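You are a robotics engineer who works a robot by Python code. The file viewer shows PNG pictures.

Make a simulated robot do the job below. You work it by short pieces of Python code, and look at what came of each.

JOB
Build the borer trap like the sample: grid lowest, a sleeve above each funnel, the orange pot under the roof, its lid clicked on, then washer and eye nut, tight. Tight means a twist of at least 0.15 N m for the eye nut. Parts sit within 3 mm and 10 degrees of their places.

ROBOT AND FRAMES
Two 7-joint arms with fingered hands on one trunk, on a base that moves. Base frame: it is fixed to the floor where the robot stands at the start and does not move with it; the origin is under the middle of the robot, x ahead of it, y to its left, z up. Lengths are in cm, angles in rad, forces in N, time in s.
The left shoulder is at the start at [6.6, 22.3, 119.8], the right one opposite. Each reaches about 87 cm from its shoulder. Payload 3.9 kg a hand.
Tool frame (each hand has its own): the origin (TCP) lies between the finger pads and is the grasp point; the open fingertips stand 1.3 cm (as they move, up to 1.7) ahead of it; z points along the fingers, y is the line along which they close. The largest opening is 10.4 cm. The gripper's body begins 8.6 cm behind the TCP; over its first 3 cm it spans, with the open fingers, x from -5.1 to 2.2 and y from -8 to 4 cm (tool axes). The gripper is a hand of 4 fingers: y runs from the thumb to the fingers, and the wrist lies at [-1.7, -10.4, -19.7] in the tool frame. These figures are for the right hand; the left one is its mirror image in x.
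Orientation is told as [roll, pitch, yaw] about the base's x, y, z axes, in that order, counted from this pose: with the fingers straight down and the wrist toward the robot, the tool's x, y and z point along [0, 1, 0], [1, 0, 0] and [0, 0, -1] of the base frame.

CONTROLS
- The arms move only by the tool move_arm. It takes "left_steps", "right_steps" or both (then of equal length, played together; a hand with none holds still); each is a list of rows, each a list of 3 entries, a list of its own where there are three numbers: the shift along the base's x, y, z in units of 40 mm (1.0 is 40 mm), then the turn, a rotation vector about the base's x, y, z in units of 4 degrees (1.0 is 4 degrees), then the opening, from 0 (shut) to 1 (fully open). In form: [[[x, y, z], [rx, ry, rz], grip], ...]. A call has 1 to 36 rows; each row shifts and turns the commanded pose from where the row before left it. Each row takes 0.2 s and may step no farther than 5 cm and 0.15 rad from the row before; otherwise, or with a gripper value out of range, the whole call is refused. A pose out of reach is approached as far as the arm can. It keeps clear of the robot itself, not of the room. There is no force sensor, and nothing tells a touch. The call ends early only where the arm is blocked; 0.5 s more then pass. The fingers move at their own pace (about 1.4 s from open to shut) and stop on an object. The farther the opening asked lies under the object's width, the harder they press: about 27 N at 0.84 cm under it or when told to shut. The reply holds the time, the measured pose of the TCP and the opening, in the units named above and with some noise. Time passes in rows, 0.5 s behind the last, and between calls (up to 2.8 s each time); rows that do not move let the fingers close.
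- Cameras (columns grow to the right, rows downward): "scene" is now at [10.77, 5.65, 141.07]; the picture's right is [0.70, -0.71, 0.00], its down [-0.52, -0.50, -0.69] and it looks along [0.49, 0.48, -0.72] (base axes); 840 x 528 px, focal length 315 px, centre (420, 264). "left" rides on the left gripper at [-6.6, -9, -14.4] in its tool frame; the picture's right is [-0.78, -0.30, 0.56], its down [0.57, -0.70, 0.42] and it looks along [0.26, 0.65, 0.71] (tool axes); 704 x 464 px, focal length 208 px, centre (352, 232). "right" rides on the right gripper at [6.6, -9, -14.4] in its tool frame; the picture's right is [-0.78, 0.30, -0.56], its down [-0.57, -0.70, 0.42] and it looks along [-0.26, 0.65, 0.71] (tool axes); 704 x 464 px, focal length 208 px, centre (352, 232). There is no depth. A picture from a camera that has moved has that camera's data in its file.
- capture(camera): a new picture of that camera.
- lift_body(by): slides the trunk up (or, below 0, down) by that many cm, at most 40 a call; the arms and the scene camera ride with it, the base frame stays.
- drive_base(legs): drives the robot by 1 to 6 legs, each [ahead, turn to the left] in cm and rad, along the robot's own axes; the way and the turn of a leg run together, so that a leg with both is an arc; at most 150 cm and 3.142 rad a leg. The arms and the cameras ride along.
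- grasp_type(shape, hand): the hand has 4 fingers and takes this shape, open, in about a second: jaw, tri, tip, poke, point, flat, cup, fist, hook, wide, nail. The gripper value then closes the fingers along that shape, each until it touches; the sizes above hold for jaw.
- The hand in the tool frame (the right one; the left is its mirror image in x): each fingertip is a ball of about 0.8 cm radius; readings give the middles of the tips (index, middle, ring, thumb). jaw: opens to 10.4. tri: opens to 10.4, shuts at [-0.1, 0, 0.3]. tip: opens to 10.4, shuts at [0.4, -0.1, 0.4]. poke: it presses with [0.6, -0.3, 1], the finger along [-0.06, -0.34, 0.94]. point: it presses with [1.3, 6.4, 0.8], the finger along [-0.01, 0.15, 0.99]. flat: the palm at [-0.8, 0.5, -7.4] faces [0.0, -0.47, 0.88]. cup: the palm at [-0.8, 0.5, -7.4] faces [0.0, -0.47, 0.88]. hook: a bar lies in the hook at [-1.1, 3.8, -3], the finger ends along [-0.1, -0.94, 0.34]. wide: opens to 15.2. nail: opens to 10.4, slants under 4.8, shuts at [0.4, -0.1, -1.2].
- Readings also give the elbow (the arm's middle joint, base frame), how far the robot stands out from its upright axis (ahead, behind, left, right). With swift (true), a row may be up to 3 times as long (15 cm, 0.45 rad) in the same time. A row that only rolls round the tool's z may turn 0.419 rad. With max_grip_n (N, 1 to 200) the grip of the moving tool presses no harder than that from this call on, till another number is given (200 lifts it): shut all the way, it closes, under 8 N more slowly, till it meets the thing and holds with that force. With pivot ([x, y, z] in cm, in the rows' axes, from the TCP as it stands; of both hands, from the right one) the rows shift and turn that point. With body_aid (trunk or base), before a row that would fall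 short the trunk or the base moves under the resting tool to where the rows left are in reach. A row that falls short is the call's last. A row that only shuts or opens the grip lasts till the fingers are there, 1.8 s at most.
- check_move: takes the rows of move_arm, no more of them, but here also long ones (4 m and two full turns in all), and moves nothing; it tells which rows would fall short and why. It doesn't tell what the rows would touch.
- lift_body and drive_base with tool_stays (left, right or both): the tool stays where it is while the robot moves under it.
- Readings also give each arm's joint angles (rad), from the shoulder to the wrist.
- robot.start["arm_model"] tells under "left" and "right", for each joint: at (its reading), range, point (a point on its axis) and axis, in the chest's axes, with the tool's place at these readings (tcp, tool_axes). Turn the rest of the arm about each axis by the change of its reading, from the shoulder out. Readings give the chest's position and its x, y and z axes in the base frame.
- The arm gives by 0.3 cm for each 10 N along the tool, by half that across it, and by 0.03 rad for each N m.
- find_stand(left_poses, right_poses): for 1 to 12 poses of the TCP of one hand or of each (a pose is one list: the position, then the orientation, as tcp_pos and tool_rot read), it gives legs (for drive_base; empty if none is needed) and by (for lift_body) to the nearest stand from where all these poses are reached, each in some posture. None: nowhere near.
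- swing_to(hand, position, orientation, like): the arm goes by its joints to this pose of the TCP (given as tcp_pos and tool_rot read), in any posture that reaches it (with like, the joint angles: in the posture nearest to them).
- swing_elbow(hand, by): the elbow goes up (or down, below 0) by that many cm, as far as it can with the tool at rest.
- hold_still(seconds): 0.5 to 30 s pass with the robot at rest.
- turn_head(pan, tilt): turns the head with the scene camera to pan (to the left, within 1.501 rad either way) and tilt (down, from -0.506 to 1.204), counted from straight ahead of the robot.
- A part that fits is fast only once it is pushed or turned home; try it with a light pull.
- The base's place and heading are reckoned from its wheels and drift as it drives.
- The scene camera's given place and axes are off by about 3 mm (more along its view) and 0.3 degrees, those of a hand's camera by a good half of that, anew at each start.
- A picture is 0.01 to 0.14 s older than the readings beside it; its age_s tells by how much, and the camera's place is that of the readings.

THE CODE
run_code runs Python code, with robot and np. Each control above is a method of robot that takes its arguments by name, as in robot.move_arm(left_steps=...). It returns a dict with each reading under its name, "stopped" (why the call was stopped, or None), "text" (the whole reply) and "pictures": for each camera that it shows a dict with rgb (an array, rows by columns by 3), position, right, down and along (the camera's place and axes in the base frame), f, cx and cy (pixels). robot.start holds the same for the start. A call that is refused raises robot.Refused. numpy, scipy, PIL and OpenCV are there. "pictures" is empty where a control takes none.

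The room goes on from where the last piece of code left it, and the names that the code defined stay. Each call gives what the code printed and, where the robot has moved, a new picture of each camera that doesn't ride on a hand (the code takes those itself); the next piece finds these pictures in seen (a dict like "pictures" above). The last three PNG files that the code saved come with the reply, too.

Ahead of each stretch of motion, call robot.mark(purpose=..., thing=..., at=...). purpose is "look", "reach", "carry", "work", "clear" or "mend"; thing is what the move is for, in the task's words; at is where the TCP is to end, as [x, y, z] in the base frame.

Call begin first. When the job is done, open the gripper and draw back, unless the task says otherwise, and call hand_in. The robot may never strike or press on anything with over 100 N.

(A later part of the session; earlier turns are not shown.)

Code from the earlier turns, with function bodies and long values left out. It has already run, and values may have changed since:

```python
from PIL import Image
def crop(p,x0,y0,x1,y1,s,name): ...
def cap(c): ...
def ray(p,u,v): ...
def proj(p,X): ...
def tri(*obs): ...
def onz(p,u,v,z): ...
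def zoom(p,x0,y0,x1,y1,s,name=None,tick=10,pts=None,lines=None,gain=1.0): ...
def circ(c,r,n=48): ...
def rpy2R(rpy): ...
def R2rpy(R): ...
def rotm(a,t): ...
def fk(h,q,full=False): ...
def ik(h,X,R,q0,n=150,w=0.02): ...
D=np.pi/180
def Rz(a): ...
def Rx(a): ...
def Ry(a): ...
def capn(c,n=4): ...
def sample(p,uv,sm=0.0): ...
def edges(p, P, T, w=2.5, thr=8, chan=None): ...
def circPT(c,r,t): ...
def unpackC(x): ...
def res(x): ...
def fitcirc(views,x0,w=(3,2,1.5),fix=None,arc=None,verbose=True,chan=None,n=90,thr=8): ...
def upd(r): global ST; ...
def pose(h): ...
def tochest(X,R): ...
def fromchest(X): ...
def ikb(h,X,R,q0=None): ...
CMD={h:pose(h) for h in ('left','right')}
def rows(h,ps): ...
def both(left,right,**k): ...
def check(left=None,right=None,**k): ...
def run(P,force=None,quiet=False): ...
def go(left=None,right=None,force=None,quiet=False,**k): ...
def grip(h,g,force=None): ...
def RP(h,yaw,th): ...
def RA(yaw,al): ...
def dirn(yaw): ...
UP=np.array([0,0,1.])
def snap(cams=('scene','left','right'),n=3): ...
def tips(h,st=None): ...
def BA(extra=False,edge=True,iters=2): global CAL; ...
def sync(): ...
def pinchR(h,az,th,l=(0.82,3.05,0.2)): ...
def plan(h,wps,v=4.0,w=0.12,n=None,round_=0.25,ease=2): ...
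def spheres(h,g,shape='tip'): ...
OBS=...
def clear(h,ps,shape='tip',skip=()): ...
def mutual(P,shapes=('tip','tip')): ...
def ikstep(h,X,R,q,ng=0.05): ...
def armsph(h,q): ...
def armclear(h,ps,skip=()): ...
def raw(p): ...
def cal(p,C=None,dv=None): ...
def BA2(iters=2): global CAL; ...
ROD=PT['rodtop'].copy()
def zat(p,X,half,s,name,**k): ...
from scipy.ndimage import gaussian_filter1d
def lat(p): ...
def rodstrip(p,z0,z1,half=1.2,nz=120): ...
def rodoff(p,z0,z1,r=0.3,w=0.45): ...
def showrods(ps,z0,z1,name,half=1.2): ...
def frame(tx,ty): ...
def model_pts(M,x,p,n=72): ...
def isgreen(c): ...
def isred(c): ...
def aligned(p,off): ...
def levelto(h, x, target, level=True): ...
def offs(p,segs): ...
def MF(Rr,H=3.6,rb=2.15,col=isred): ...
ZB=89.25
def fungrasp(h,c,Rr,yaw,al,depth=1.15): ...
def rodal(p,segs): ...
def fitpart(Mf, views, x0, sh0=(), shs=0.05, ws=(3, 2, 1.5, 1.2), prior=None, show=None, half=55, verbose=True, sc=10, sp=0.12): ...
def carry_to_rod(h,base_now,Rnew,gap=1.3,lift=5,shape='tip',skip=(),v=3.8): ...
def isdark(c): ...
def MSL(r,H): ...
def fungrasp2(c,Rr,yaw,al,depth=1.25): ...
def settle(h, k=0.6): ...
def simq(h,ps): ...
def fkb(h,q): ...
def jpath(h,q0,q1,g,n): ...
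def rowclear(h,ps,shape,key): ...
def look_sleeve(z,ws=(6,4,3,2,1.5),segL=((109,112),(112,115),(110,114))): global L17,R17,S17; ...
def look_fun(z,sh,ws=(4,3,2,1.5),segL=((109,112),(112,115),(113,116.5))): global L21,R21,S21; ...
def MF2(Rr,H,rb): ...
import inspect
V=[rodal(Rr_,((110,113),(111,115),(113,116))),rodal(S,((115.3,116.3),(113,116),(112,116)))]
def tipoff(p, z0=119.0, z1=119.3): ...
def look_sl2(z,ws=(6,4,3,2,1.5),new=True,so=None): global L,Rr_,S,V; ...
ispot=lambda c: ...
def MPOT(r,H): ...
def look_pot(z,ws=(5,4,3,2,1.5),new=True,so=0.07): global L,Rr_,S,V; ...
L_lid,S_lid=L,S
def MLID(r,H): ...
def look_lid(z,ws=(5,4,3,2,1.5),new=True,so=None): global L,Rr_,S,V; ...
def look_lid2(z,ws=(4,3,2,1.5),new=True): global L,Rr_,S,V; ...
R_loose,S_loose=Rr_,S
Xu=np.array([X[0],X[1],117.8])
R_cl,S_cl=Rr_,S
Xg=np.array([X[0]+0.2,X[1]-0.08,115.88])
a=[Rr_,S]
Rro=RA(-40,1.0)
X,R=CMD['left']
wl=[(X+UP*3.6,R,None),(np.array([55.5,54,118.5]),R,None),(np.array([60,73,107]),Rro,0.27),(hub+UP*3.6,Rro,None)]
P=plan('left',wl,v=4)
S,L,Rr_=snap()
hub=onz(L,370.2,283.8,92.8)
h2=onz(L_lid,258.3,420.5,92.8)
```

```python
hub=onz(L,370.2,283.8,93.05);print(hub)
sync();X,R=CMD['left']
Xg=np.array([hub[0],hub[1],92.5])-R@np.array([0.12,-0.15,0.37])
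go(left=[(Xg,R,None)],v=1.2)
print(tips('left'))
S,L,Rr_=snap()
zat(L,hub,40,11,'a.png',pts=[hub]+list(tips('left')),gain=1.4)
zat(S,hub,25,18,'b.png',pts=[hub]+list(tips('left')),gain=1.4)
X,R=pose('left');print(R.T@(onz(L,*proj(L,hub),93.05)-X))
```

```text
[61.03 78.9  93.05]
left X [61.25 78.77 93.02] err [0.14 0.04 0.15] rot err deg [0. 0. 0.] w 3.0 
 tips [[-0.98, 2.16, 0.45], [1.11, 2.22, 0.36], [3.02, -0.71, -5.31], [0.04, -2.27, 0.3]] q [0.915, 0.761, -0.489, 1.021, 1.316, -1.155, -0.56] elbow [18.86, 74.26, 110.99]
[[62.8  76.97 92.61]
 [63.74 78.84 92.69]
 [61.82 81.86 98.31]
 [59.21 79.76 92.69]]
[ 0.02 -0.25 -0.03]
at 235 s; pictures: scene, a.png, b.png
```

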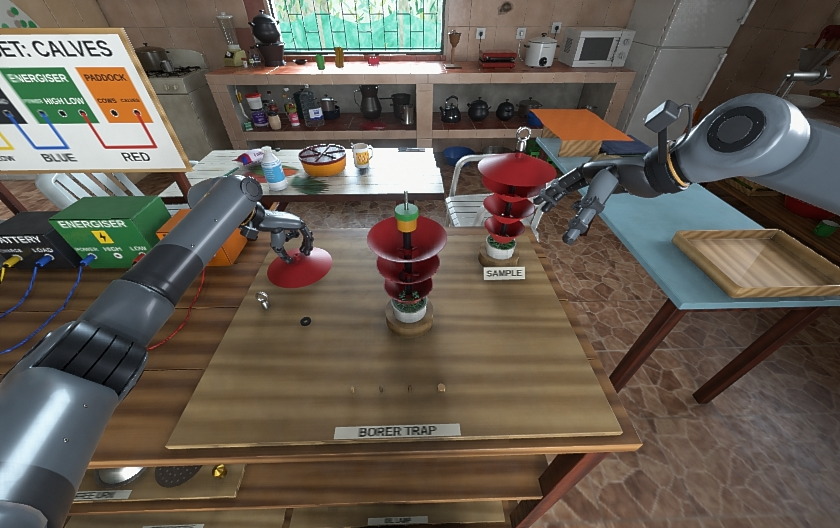

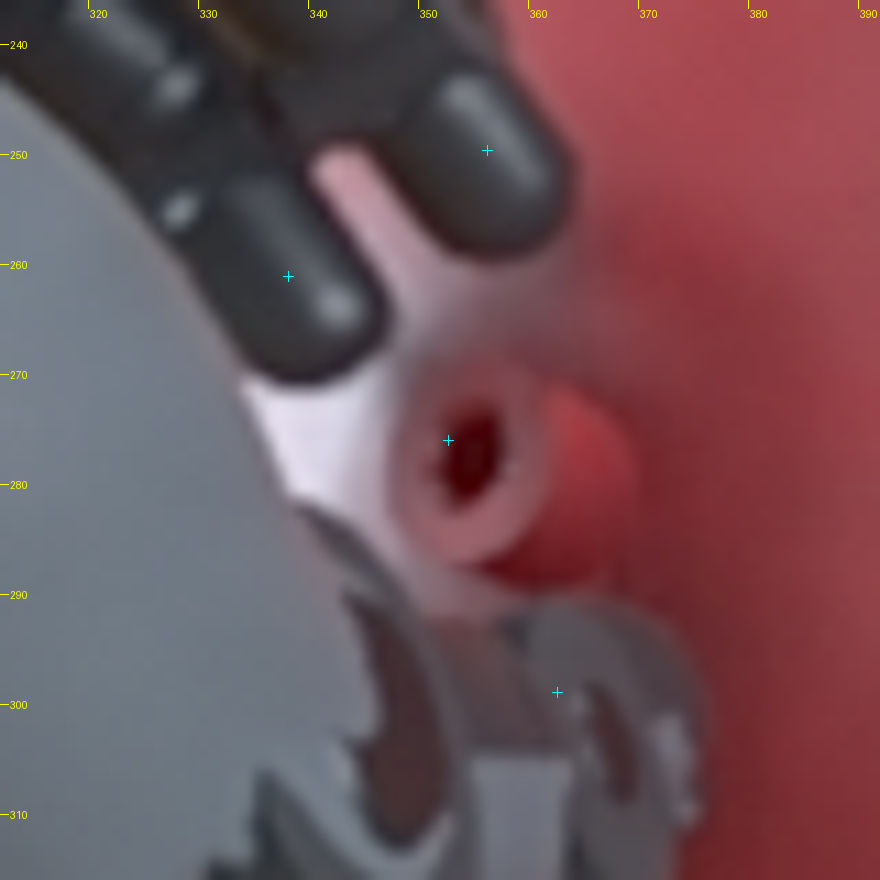

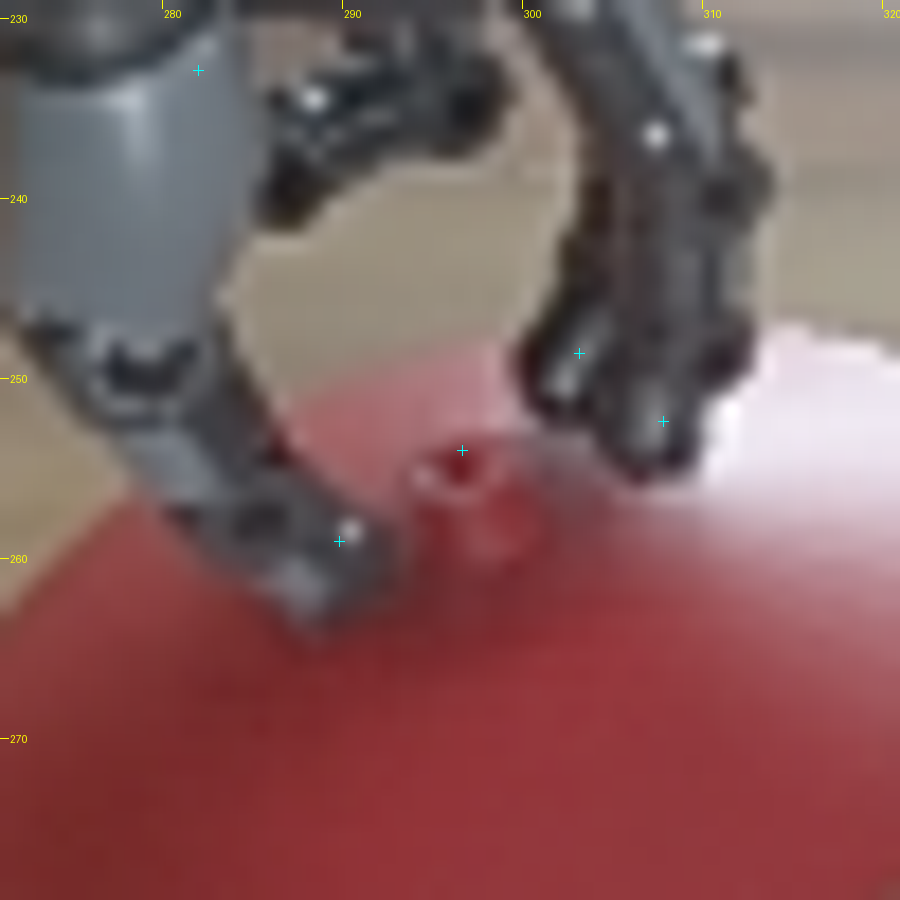

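```python
ht,e=tri((L,354.5,277.8),(S,296.3,255.0));print(ht,e)
X,R=pose('left');print(R.T@(onz(L,354.5,277.8,92.95)-X))
sync();X,R=CMD['left']
dd=R@(R.T@(onz(L,354.5,277.8,92.95)-X)-np.array([0.12,-0.15,0]));dd[2]=-0.33;print(dd)
go(left=[(X+dd,R,None)],n=2)
grip('left',0.0,12)
print(tips('left'))
S,L,Rr_=snap()
zat(L,hub,40,11,'a.png',pts=[hub]+list(tips('left')),gain=1.4)
zat(S,hub,25,18,'b.png',pts=[hub]+list(tips('left')),gain=1.4)
```

```text
[60.87 78.94 92.88] [array([0.2, 0.3]), array([ 0.1, -0.1])]
[-0.03 -0.42  0.06]
[-0.31 -0.02 -0.33]
left X [60.97 78.78 92.8 ] err [0.03 0.03 0.11] rot err deg [-0.04 -0.36  0.06] w 2.98 
 tips [[-0.98, 2.16, 0.45], [1.08, 2.21, 0.33], [3.02, -0.71, -5.31], [0.04, -2.27, 0.3]] q [0.897, 0.768, -0.483, 1.044, 1.316, -1.15, -0.555] elbow [18.35, 74.04, 110.57]
left X [60.93 78.78 92.83] err [-0.01  0.03  0.14] rot err deg [-0.01 -0.44  0.12] w 1.93 
 tips [[-0.78, 1.41, 0.26], [1.13, 1.25, 0.17], [3.0, -0.67, -6.03], [-0.08, -0.98, -0.03]] q [0.895, 0.768, -0.482, 1.047, 1.316, -1.148, -0.555] elbow [18.01, 73.96, 110.7]
[[61.89 77.48 92.6 ]
 [62.54 79.28 92.69]
 [61.46 81.85 98.84]
 [60.01 79.12 92.84]]
at 237 s; pictures: scene, a.png, b.png
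```

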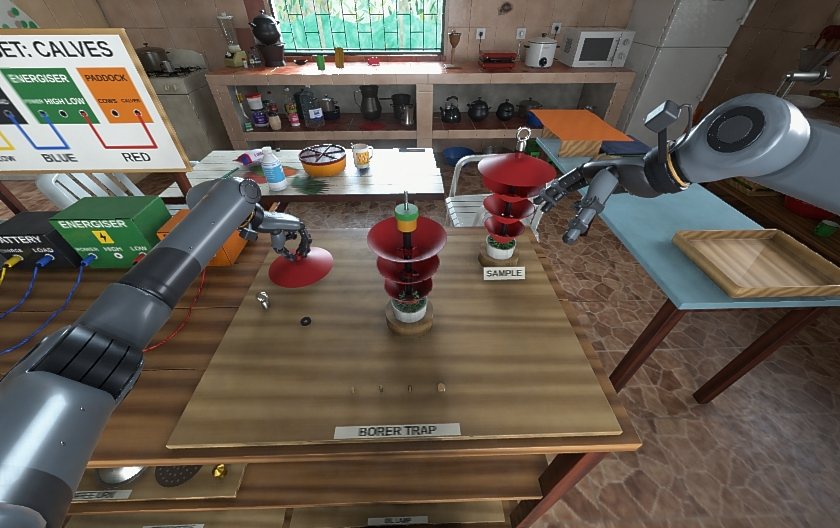

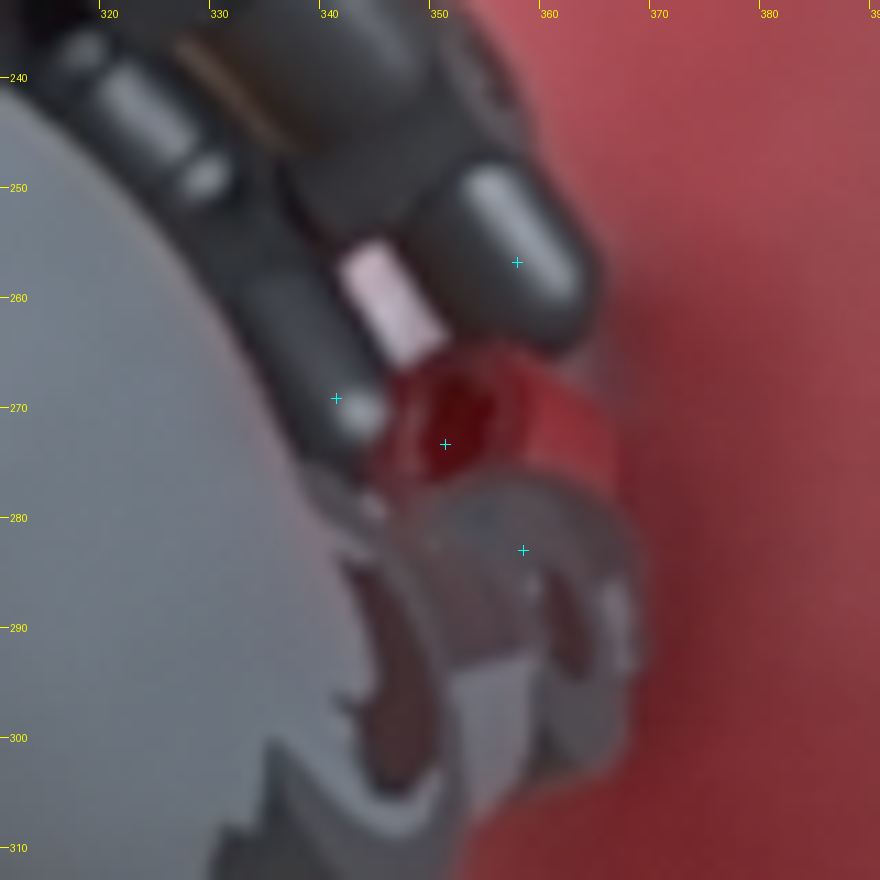

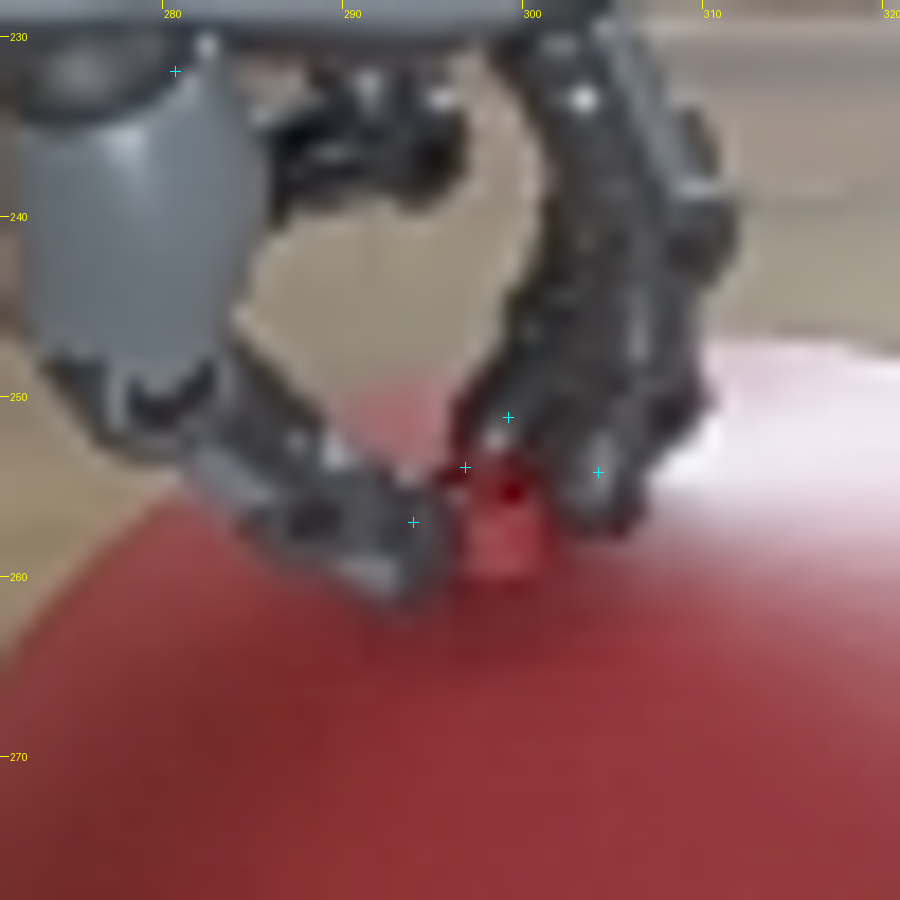

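```python
def MROOF(Rr,H): return {'circ':[(Rr,0,(0,-1),(1,0),'all')],'line':[],'mid':1.5,'excl':False,'col':isred,'thr':4}
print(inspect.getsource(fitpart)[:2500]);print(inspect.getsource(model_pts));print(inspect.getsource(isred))
sync();X,R=CMD['left']
robot.mark(purpose='carry',thing='roof',at=[52.2,47.0,121.5])
go(left=[(X+UP*1.6,R,None)],n=4,ease=1)
S,L,Rr_=snap()
zat(L,hub,110,4,'a.png',gain=1.2)
zat(S,hub,45,10,'b.png',gain=1.2)
```

```text
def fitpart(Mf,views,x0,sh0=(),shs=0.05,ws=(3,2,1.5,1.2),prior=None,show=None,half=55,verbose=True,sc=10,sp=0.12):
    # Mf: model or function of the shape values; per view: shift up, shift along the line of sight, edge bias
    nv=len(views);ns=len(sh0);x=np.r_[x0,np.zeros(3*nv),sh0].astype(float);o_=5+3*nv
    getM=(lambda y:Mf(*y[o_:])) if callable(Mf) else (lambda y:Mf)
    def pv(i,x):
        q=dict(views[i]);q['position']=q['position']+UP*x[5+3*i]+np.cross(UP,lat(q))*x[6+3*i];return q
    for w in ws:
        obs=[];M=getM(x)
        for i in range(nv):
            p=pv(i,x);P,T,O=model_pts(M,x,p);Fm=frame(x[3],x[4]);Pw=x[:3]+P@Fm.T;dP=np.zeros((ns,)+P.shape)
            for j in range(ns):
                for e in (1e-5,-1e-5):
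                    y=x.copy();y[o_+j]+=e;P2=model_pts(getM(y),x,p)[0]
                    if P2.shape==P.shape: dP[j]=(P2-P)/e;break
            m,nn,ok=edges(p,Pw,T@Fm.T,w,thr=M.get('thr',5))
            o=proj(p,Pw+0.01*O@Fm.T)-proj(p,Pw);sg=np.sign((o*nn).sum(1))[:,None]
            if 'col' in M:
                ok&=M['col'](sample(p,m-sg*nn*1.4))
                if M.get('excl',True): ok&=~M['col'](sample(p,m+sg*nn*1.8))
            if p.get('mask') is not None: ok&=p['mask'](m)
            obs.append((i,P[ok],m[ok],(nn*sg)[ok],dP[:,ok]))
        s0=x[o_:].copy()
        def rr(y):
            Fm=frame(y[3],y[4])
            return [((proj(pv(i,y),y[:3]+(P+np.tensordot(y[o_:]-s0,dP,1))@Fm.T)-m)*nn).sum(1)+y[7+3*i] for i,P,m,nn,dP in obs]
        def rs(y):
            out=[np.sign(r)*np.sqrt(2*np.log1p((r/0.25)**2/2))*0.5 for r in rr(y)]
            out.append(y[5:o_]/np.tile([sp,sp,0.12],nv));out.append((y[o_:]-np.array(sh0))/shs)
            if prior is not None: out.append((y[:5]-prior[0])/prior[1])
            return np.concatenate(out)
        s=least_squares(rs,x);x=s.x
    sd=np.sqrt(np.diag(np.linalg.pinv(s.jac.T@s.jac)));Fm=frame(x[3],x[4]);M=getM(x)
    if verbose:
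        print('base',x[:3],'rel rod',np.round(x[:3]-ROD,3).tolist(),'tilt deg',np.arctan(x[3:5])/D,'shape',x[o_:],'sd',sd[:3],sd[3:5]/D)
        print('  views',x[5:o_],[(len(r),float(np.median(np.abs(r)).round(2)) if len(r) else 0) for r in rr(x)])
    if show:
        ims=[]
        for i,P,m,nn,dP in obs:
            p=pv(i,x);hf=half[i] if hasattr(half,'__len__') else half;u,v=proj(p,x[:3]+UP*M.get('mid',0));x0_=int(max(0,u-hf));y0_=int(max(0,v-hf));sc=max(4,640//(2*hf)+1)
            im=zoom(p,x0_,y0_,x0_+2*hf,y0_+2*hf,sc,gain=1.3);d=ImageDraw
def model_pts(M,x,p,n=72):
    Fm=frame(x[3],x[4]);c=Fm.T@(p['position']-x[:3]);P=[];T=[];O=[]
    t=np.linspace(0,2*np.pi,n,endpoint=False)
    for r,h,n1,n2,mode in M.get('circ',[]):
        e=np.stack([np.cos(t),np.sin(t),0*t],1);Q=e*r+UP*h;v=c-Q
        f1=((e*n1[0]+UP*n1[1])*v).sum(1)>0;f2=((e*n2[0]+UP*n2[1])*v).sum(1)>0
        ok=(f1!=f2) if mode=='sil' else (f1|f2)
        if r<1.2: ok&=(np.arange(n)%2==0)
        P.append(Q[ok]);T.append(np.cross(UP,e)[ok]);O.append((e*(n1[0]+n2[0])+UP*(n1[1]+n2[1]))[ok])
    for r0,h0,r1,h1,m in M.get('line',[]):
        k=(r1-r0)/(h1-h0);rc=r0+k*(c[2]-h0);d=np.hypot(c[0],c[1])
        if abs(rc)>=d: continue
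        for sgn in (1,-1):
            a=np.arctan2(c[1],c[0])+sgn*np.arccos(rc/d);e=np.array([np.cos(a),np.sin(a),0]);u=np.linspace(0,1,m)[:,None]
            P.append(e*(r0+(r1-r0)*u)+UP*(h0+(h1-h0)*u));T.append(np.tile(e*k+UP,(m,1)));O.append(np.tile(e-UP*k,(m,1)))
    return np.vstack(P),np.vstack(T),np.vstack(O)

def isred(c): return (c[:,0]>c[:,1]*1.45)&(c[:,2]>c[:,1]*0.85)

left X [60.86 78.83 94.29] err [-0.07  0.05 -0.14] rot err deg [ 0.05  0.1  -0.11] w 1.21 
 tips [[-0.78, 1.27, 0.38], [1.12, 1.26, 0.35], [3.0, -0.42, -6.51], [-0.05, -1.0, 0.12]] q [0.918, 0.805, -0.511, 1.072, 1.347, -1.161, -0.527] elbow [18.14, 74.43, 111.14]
at 238 s; pictures: scene, a.png, b.png
```

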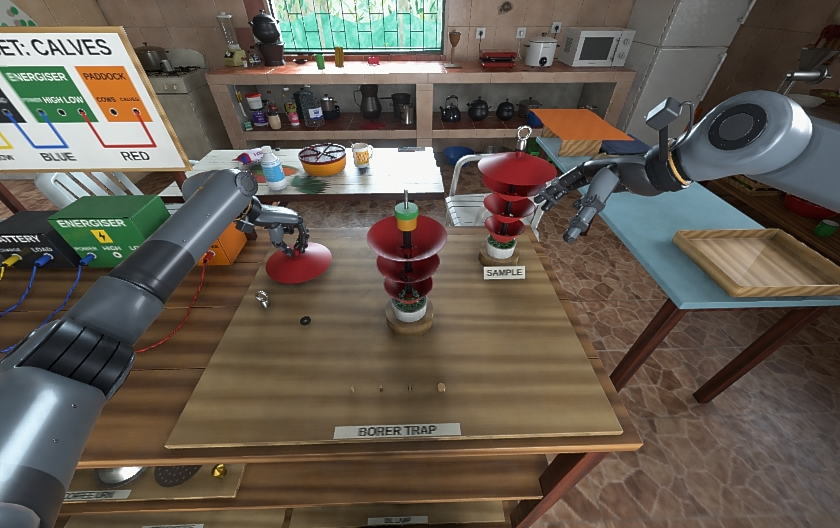

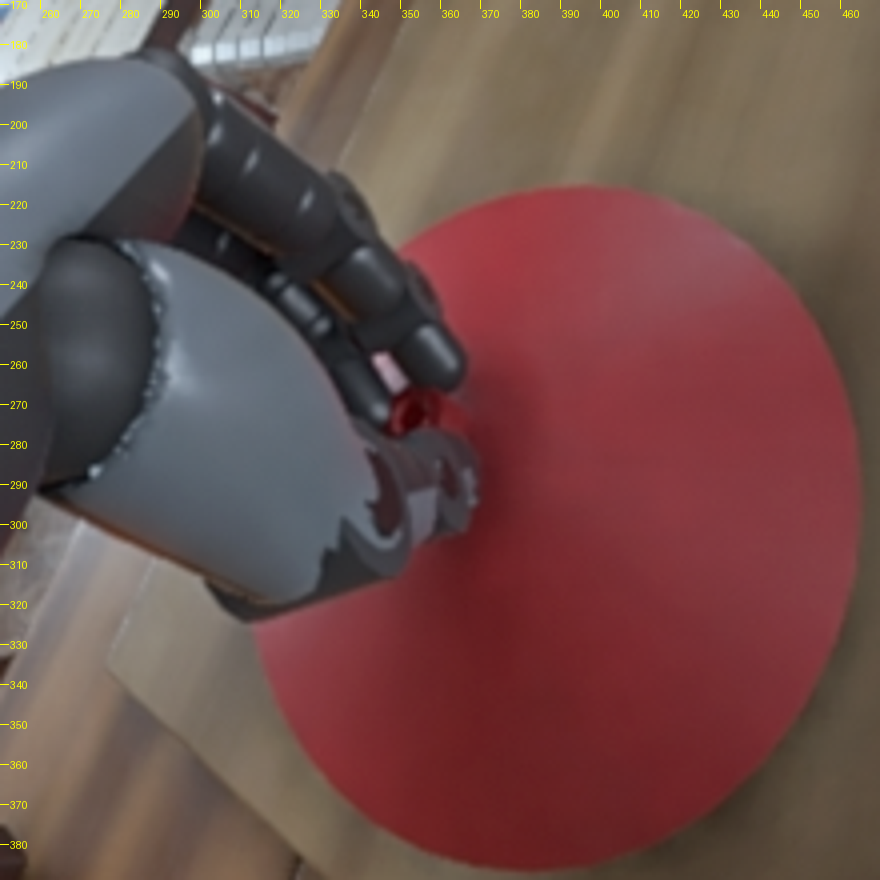

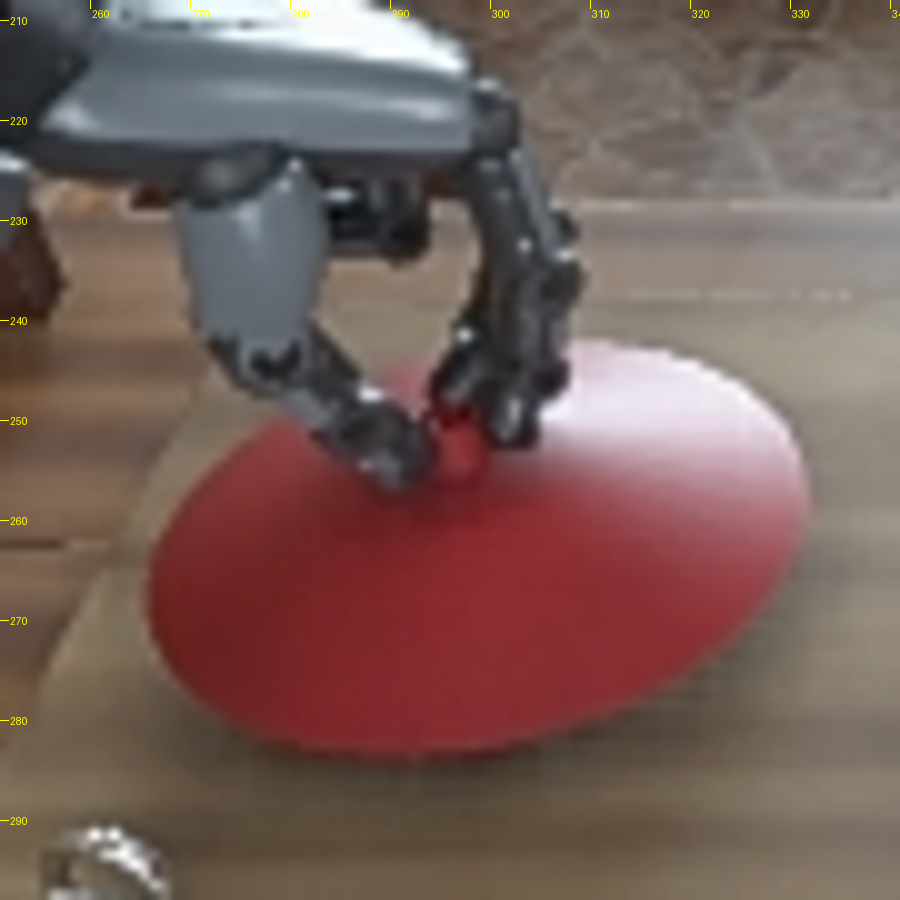

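```python
def MROOF(Rr): return {'circ':[(Rr,0,(0,1),(1,0.0),'all')],'line':[],'mid':1.5,'excl':True,'col':lambda c:(c[:,0]>c[:,1]*1.35)&(c[:,2]>c[:,1]*0.85),'thr':4}
x=fitpart(MROOF,[L,S],[61.0,78.9,90.8,0,0],(7.97,),shs=0.03,ws=(6,4,3,2,1.5),show='a.png',half=(110,45))
X,R=pose('left');n=frame(x[3],x[4])[:,2]
print('rim in tool',R.T@(x[:3]-X),'hub top in tool',R.T@(x[:3]+n*3.65-X),'proj',proj(L,x[:3]+n*3.65))
zat(L,x[:3]+n*3.65,25,16,'b.png',pts=[x[:3]+n*3.65],gain=1.4)
```

```text
base [61.11 78.85 90.49] rel rod [8.919, 31.822, -28.889] tilt deg [ 0.41 -1.63] shape [7.96] sd [0.04 0.07 0.11] [0.28 0.23]
  views [-0.05 -0.01  0.01  0.05  0.03 -0.05] [(54, 0.1), (34, 0.08)]
rim in tool [0.13 0.14 3.8 ] hub top in tool [0.04 0.28 0.16] proj [353.45 273.7 ]
at 238 s; pictures: a.png, b.png
```

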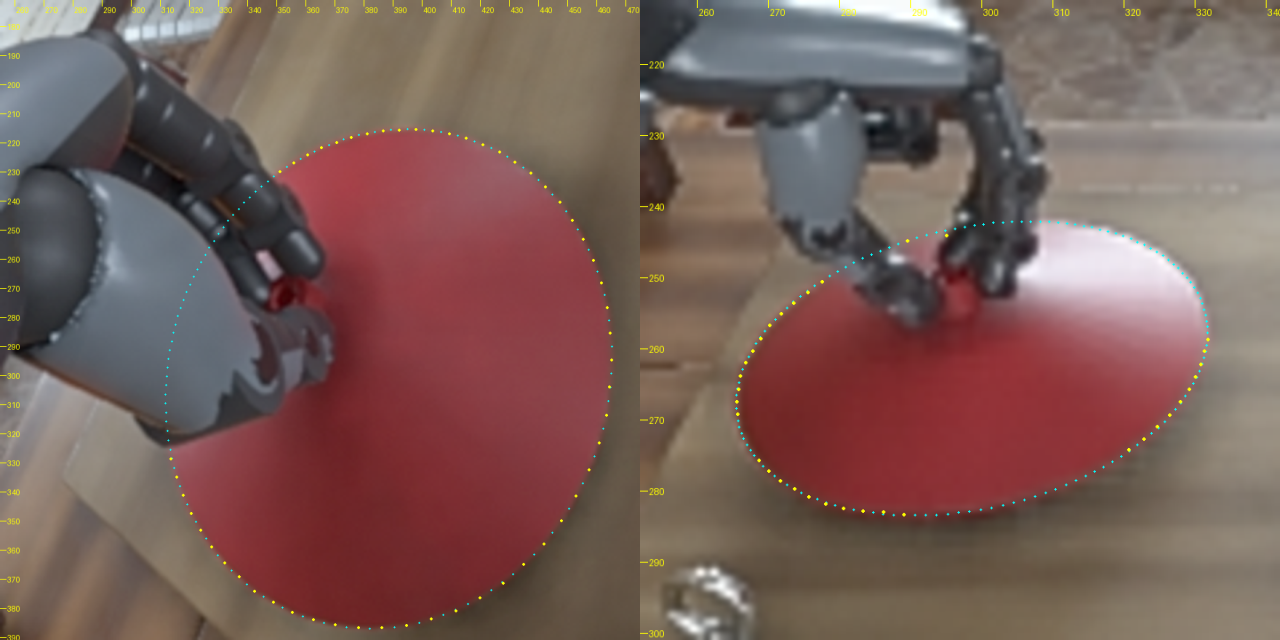

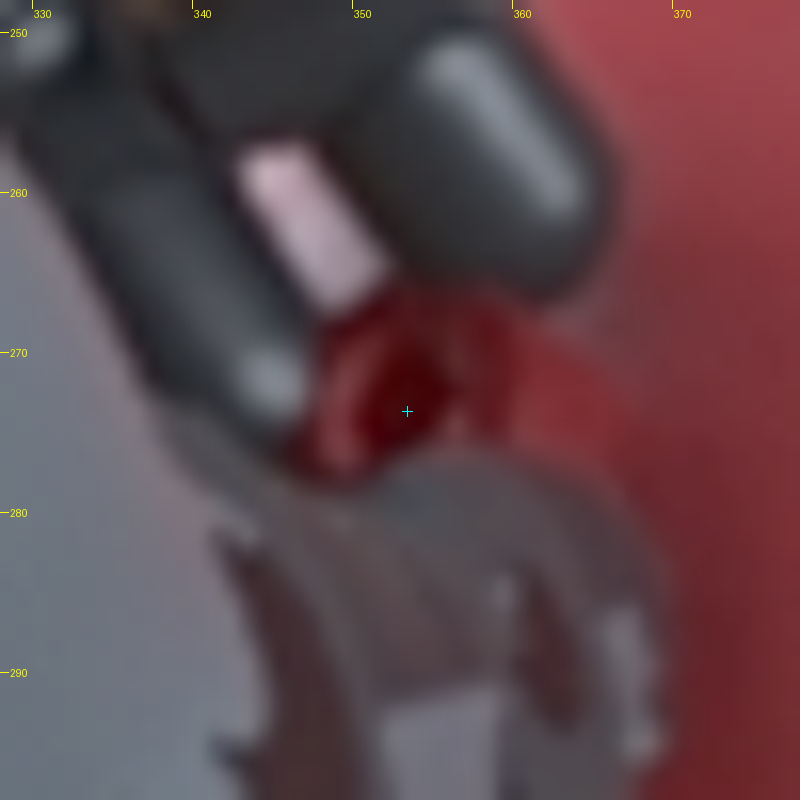

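```python
def rim_in_tool(Lp,x0):
    x_=fitpart(MROOF,[Lp],x0,(7.96,),shs=0.001,ws=(3,2,1.5),verbose=False,sp=0.001)
    # camera-fixed coordinates
    B=np.stack([Lp['right'],Lp['down'],Lp['along']]);n=frame(x_[3],x_[4])[:,2]
    return x_,B@(x_[:3]-Lp['position']),B@n
L0r=L;a0=rim_in_tool(L,x);print(a0)
sync();X,R=CMD['left']
go(left=[(X+UP*2.5,R,None)],n=3,ease=1)
S,L,Rr_=snap()
x1=x.copy();x1[2]+=2.5
a1=rim_in_tool(L,x1);print(a1)
print('shift in camera frame',a1[1]-a0[1],'tilt change deg',(a1[2]-a0[2])/D)
zoom(L,330,250,380,300,16,'b.png',gain=1.4)
```

```text
(array([61.11, 78.83, 90.56,  0.01, -0.03]), array([ 2.1 ,  5.21, 20.33]), array([-0.55, -0.46, -0.7 ]))
left X [61.   78.9  96.67] err [ 0.14  0.07 -0.12] rot err deg [0. 0. 0.] w 1.21 
 tips [[-0.78, 1.27, 0.38], [1.12, 1.26, 0.35], [3.0, -0.42, -6.51], [-0.05, -1.0, 0.12]] q [0.944, 0.82, -0.501, 1.089, 1.349, -1.199, -0.504] elbow [18.12, 75.01, 112.2]
(array([61.27, 79.03, 92.86,  0.01, -0.03]), array([ 2.09,  5.23, 20.35]), array([-0.55, -0.47, -0.69]))
shift in camera frame [-0.01  0.01  0.03] tilt change deg [-0.   -0.12  0.08]
at 239 s; pictures: scene, b.png
```

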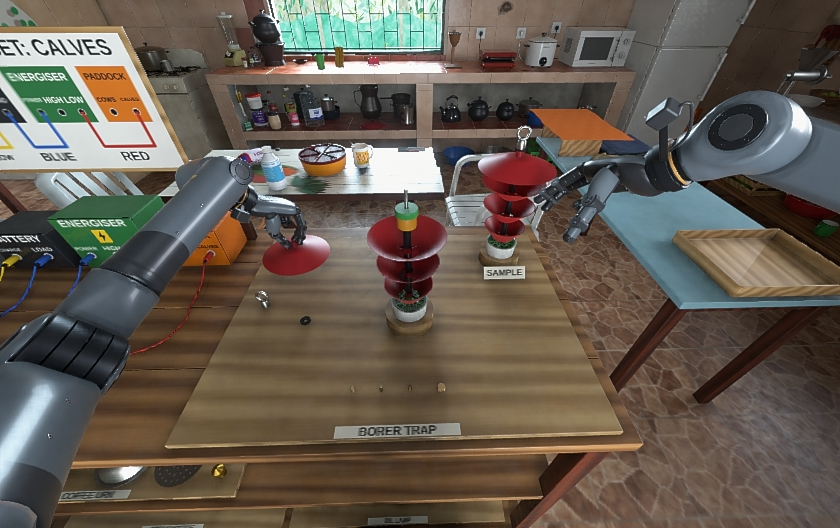

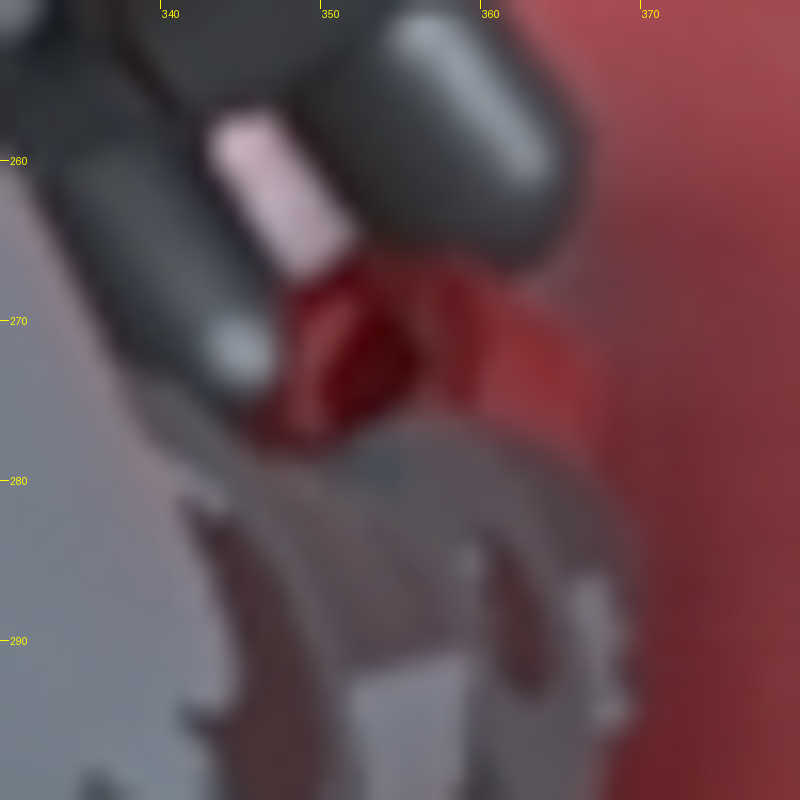

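```python
def axoff(p,z0,z1,r,w=0.5):
    a,s,z=rodstrip(p,z0,z1,r+0.9);a=np.sqrt(a)
    g=np.linalg.norm(gaussian_filter1d(a,3,axis=1,order=1),axis=2).mean(0)
    c=np.arange(-w,w,0.005);sc=np.sqrt(np.interp(c-r,s,g)*np.interp(c+r,s,g));return round(float(c[sc.argmax()]),3)
def refs(p): return {'tip':axoff(p,118.0,119.2,0.26),'lid':axoff(p,115.3,116.0,1.89),'pot':axoff(p,113.0,114.2,1.61),'sl':axoff(p,109.2,111.3,0.66)}
print(refs(Rr_),refs(S));Rref,Sref=Rr_,S
sync();X,R=CMD['left']
xr=a1[0].copy()
Xt,Rt=levelto('left',xr,ROD+UP*1.3)
wl=[(np.array([60.5,75,112]),R,None),(np.array([57.5,66,124.6]),Rt,None),(Xt+[1.2,4,0.5],Rt,None),(Xt,Rt,None)]
P={'left':plan('left',wl,v=3.3,ease=3)}
for k in ('roof','roof2'): OBS.pop(k,None)
clear('left',P['left'],'tri');armclear('left',P['left'])
print(np.array([[np.hypot(*(p[0]-ROD)[:2]),p[0][2]-3.8] for p in P['left']]).round(1).tolist())
run(P)
S,L,Rr_=snap()
print(refs(Rr_),refs(S))
showrods([Rr_,S],108,127,'b.png',half=3)
Image.fromarray(Rr_['rgb']).resize((1408,928),Image.BICUBIC).save('c.png')
print(rim_in_tool(L,[*ROD[:2],120.7,0,0]))
```

```text
{'tip': 0.15, 'lid': 0.045, 'pot': 0.05, 'sl': 0.09} {'tip': 0.09, 'lid': 0.14, 'pot': 0.12, 'sl': 0.01}
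left clearance {'rod': (3.8, 18.0, 19.0)}
left arm clearance {} q [ 1.36  0.85 -0.6   1.87  1.39 -1.56  0.54] margin 0.43 elbow [ 22.12  73.36 122.73]
[[32.9, 93.6], [32.5, 95.2], [31.9, 97.5], [31.1, 100.6], [30.3, 103.6], [29.4, 106.7], [28.0, 109.5], [26.2, 112.1], [24.3, 114.7], [22.4, 117.2], [20.2, 119.5], [17.3, 120.7], [14.2, 120.9], [11.0, 121.0], [7.8, 121.1], [4.6, 121.1], [2.3, 121.0], [0.7, 120.8], [0.3, 120.7]]
left X [ 51.79  47.12 124.55] err [-0.1   0.1   0.06] rot err deg [0.18 0.2  0.25] w 1.1 
 tips [[-0.78, 1.27, 0.38], [1.12, 1.26, 0.35], [3.0, -0.42, -6.51], [-0.12, -0.96, 0.18]] q [1.325, 0.78, -0.524, 1.862, 1.33, -1.642, 0.527] elbow [23.22, 72.3, 120.94]
{'tip': -0.08, 'lid': 0.04, 'pot': 0.04, 'sl': 0.02} {'tip': -0.05, 'lid': 0.03, 'pot': 0.07, 'sl': 0.03}
(array([ 52.19,  47.13, 120.76,  -0.02,   0.  ]), array([ 2.05,  5.2 , 20.39]), array([-0.54, -0.45, -0.71]))
at 244 s; pictures: scene, b.png, c.png
```

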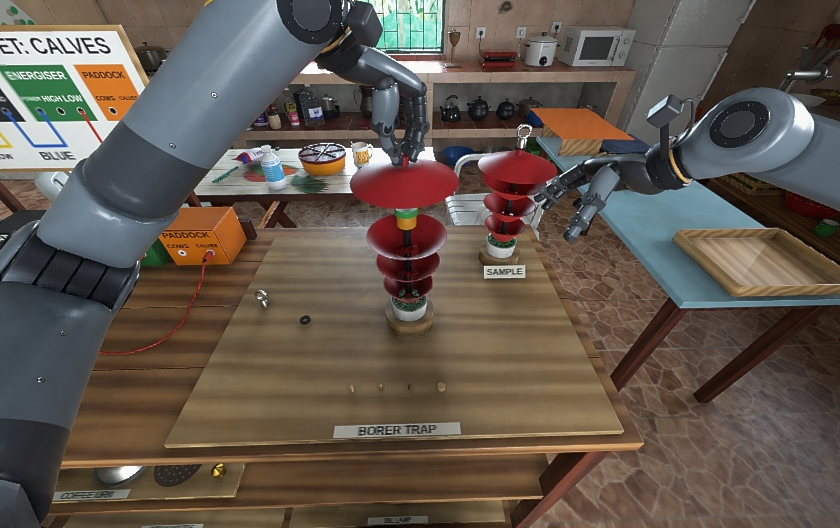

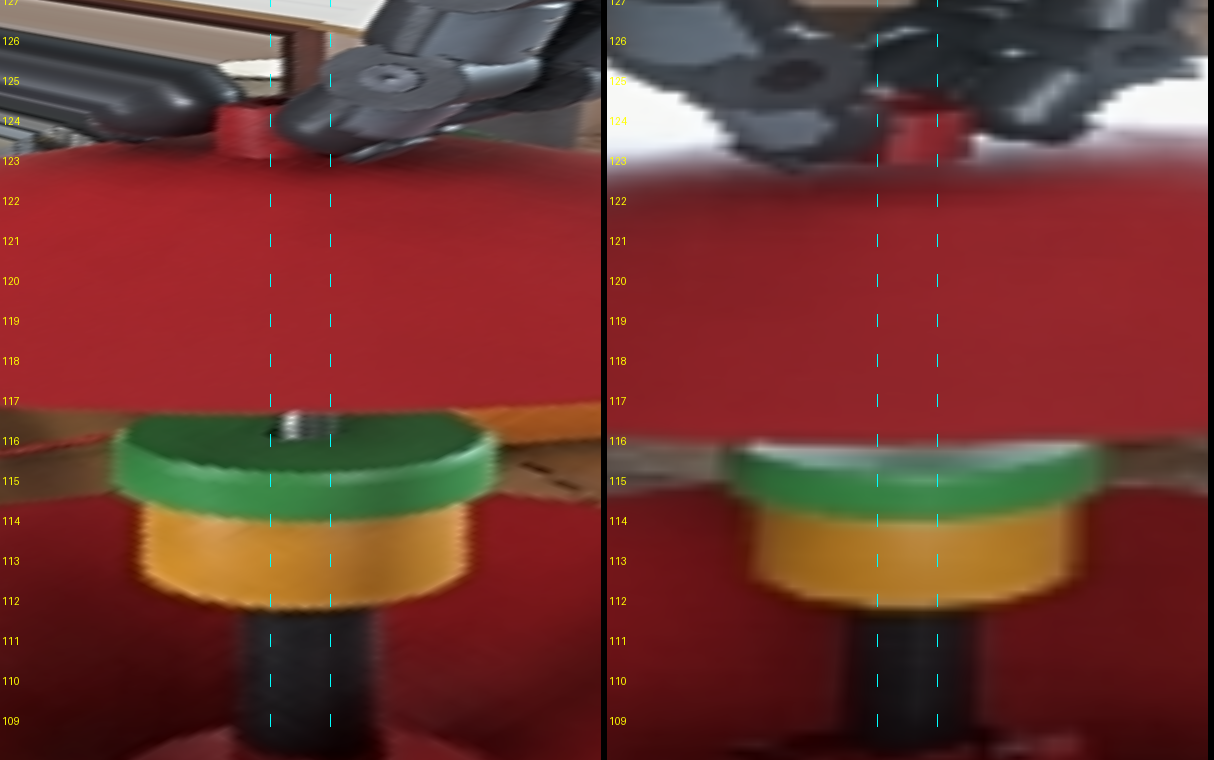

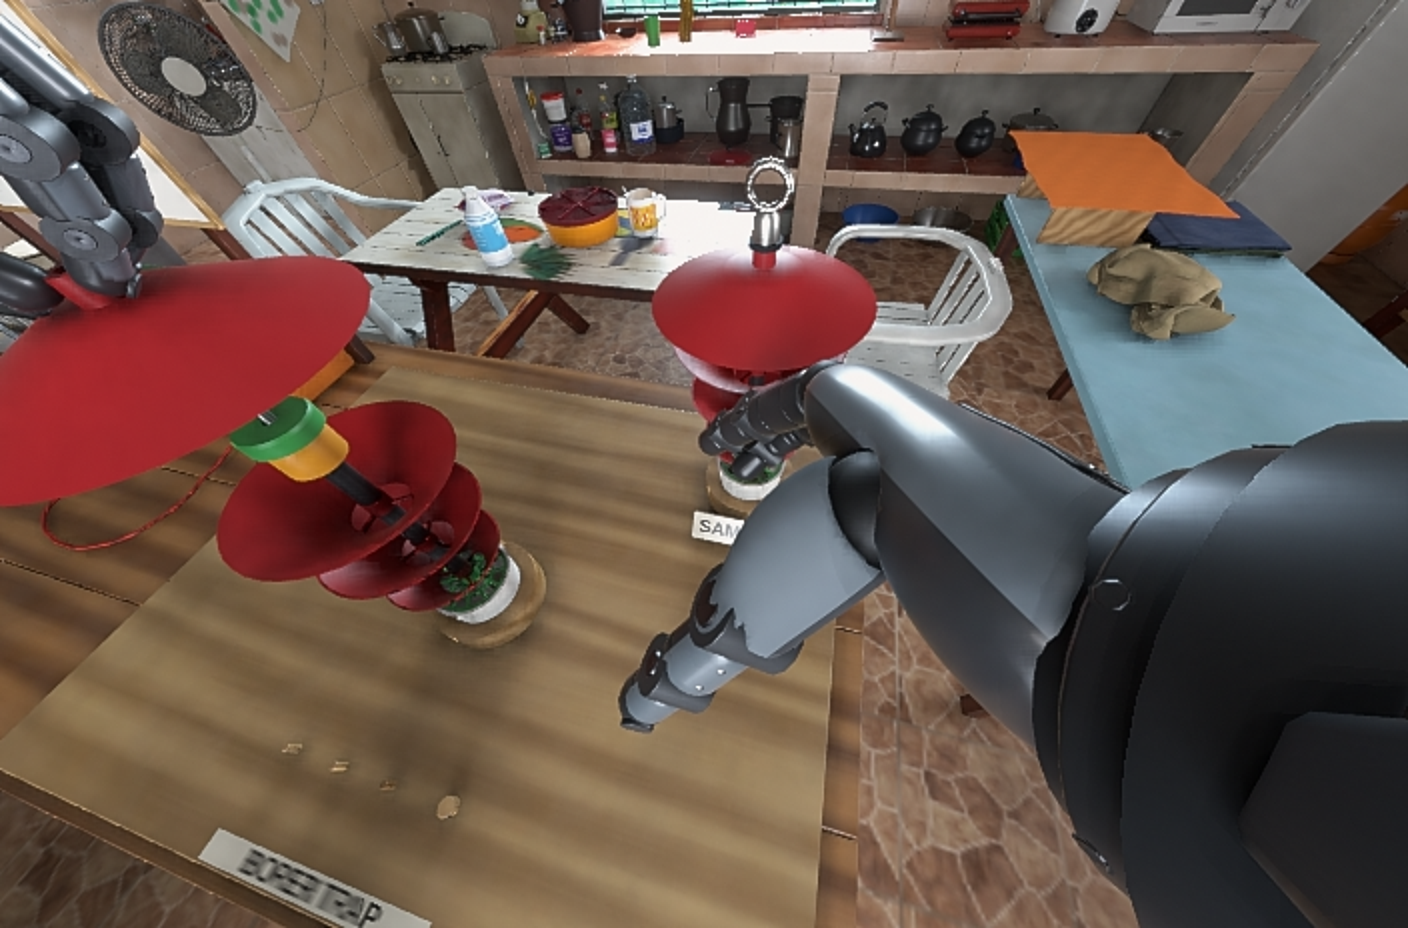

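```python
def MROOF2(Rr,rh): return {'circ':[(Rr,0,(0,1),(1,0.0),'all')],'line':[(rh,2.65,rh,3.5,8)],'mid':1.5,'excl':True,'col':lambda c:(c[:,0]>c[:,1]*1.9)&(c[:,2]>c[:,1]*0.8),'thr':4}
def look_roof(z,new=True,ws=(5,4,3,2,1.5),key='pot'):
    global S,L,Rr_,V
    if new: S,L,Rr_=snap()
    a,b=refs(Rr_),refs(S);print(a,b)
    V=[aligned(Rr_,a[key]+0.025),aligned(S,b[key]-0.01)]
    showrods(V,108,127,'b.png',half=2.5)
    return fitpart(MROOF2,V,[*ROD[:2],z,0,0],(7.96,0.77),shs=np.array([0.03,0.03]),ws=ws,show='a.png',half=(130,65))
x=look_roof(120.75,new=False)
n=frame(x[3],x[4])[:,2];print('hub bottom',x[:3]+n*2-ROD)
```

```text
{'tip': -0.08, 'lid': 0.04, 'pot': 0.04, 'sl': 0.02} {'tip': -0.05, 'lid': 0.03, 'pot': 0.07, 'sl': 0.03}
base [ 52.14  47.16 120.74] rel rod [-0.051, 0.131, 1.361] tilt deg [-1.27  0.28] shape [7.97 0.77] sd [0.04 0.03 0.1 ] [0.33 0.29]
  views [ 0.02  0.04  0.02 -0.02 -0.01 -0.02] [(19, 0.2), (28, 0.23)]
hub bottom [-0.1   0.14  3.36]
at 244 s; pictures: b.png, a.png
```

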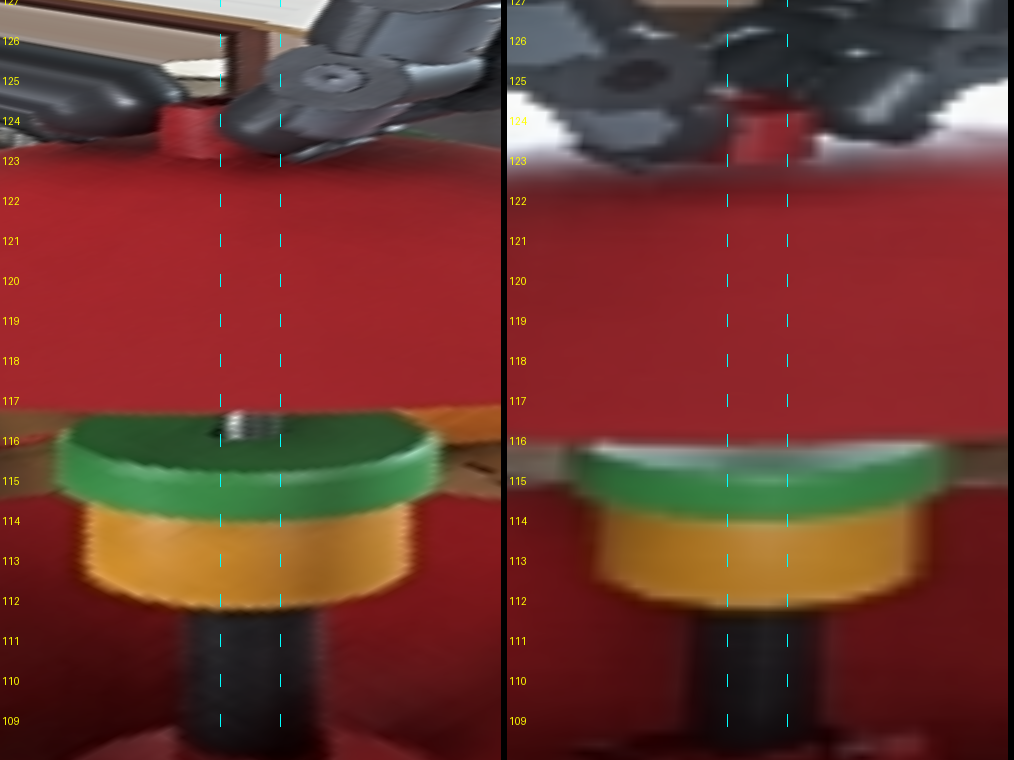

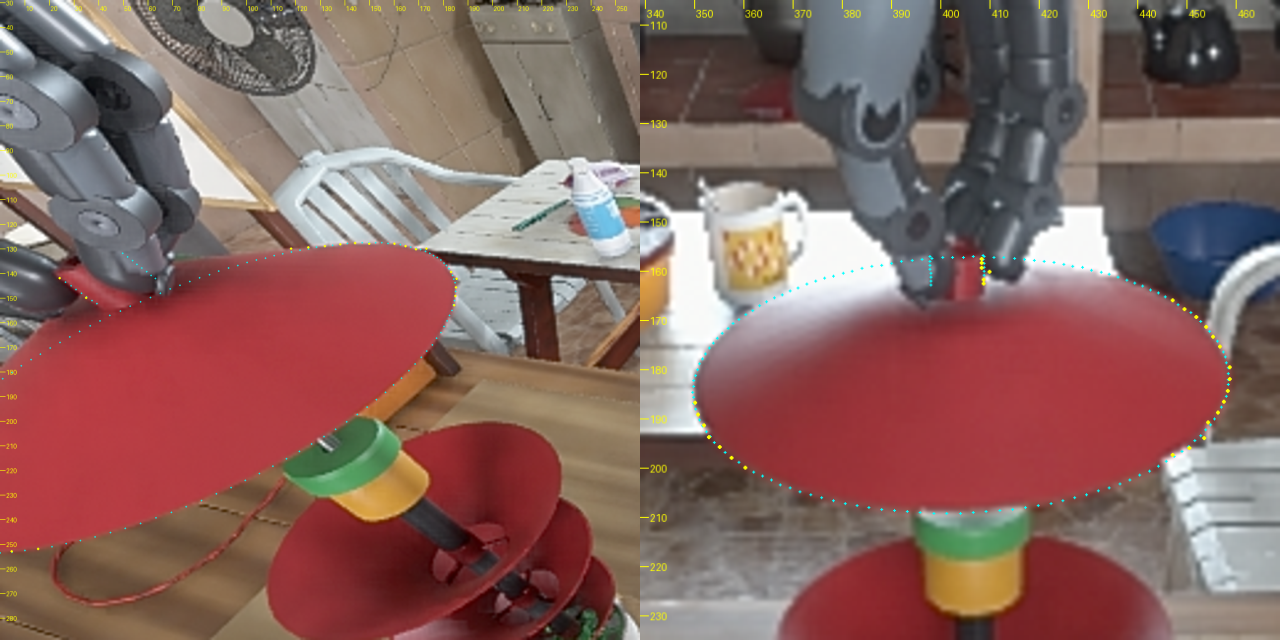

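```python
def MROOF2(Rr,rh): return {'circ':[(Rr,0,(0,0.001),(1,0.0),'all')],'line':[(rh,2.65,rh,3.5,8)],'mid':1.5,'excl':True,'col':lambda c:(c[:,0]>c[:,1]*1.9)&(c[:,2]>c[:,1]*0.8),'thr':4}
x=look_roof(120.75,new=False)
n=frame(x[3],x[4])[:,2];print('hub bottom',x[:3]+n*2-ROD)
sync();Xn,Rn=levelto('left',x,np.array([ROD[0],ROD[1],118.0]))
go(left=[(Xn,Rn,None)],n=5)
x=look_roof(118.0,key='pot')
n=frame(x[3],x[4])[:,2];print('hub bottom',x[:3]+n*2-ROD)
print(rim_in_tool(L,x))
```

```text
{'tip': -0.08, 'lid': 0.04, 'pot': 0.04, 'sl': 0.02} {'tip': -0.05, 'lid': 0.03, 'pot': 0.07, 'sl': 0.03}
base [ 52.12  47.16 120.77] rel rod [-0.068, 0.134, 1.388] tilt deg [-1.09  0.19] shape [7.97 0.76] sd [0.03 0.03 0.09] [0.19 0.17]
  views [ 0.03  0.05  0.03 -0.03 -0.01 -0.02] [(37, 0.11), (45, 0.15)]
hub bottom [-0.11  0.14  3.39]
left X [ 51.98  46.93 121.61] err [ 0.05 -0.04 -0.18] rot err deg [ 0.03 -0.06 -0.01] w 1.1 
 tips [[-0.78, 1.27, 0.38], [1.12, 1.26, 0.35], [3.0, -0.42, -6.51], [-0.12, -0.96, 0.18]] q [1.271, 0.778, -0.55, 1.895, 1.302, -1.616, 0.532] elbow [22.93, 72.78, 119.06]
{'tip': 0.38, 'lid': 0.11, 'pot': -0.1, 'sl': 0.03} {'tip': 0.08, 'lid': -0.31, 'pot': -0.06, 'sl': 0.02}
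base [ 52.36  46.89 117.86] rel rod [0.173, -0.136, -1.52] tilt deg [-0.19  0.09] shape [7.97 0.77] sd [0.01 0.02 0.09] [0.1  0.13]
  views [ 0.   -0.    0.02 -0.    0.02 -0.01] [(54, 0.12), (34, 0.12)]
hub bottom [ 0.17 -0.13  0.48]
(array([ 52.37,  46.84, 117.88,  -0.01,  -0.  ]), array([ 2.06,  5.21, 20.41]), array([-0.54, -0.45, -0.71]))
at 245 s; pictures: scene, b.png, a.png
```

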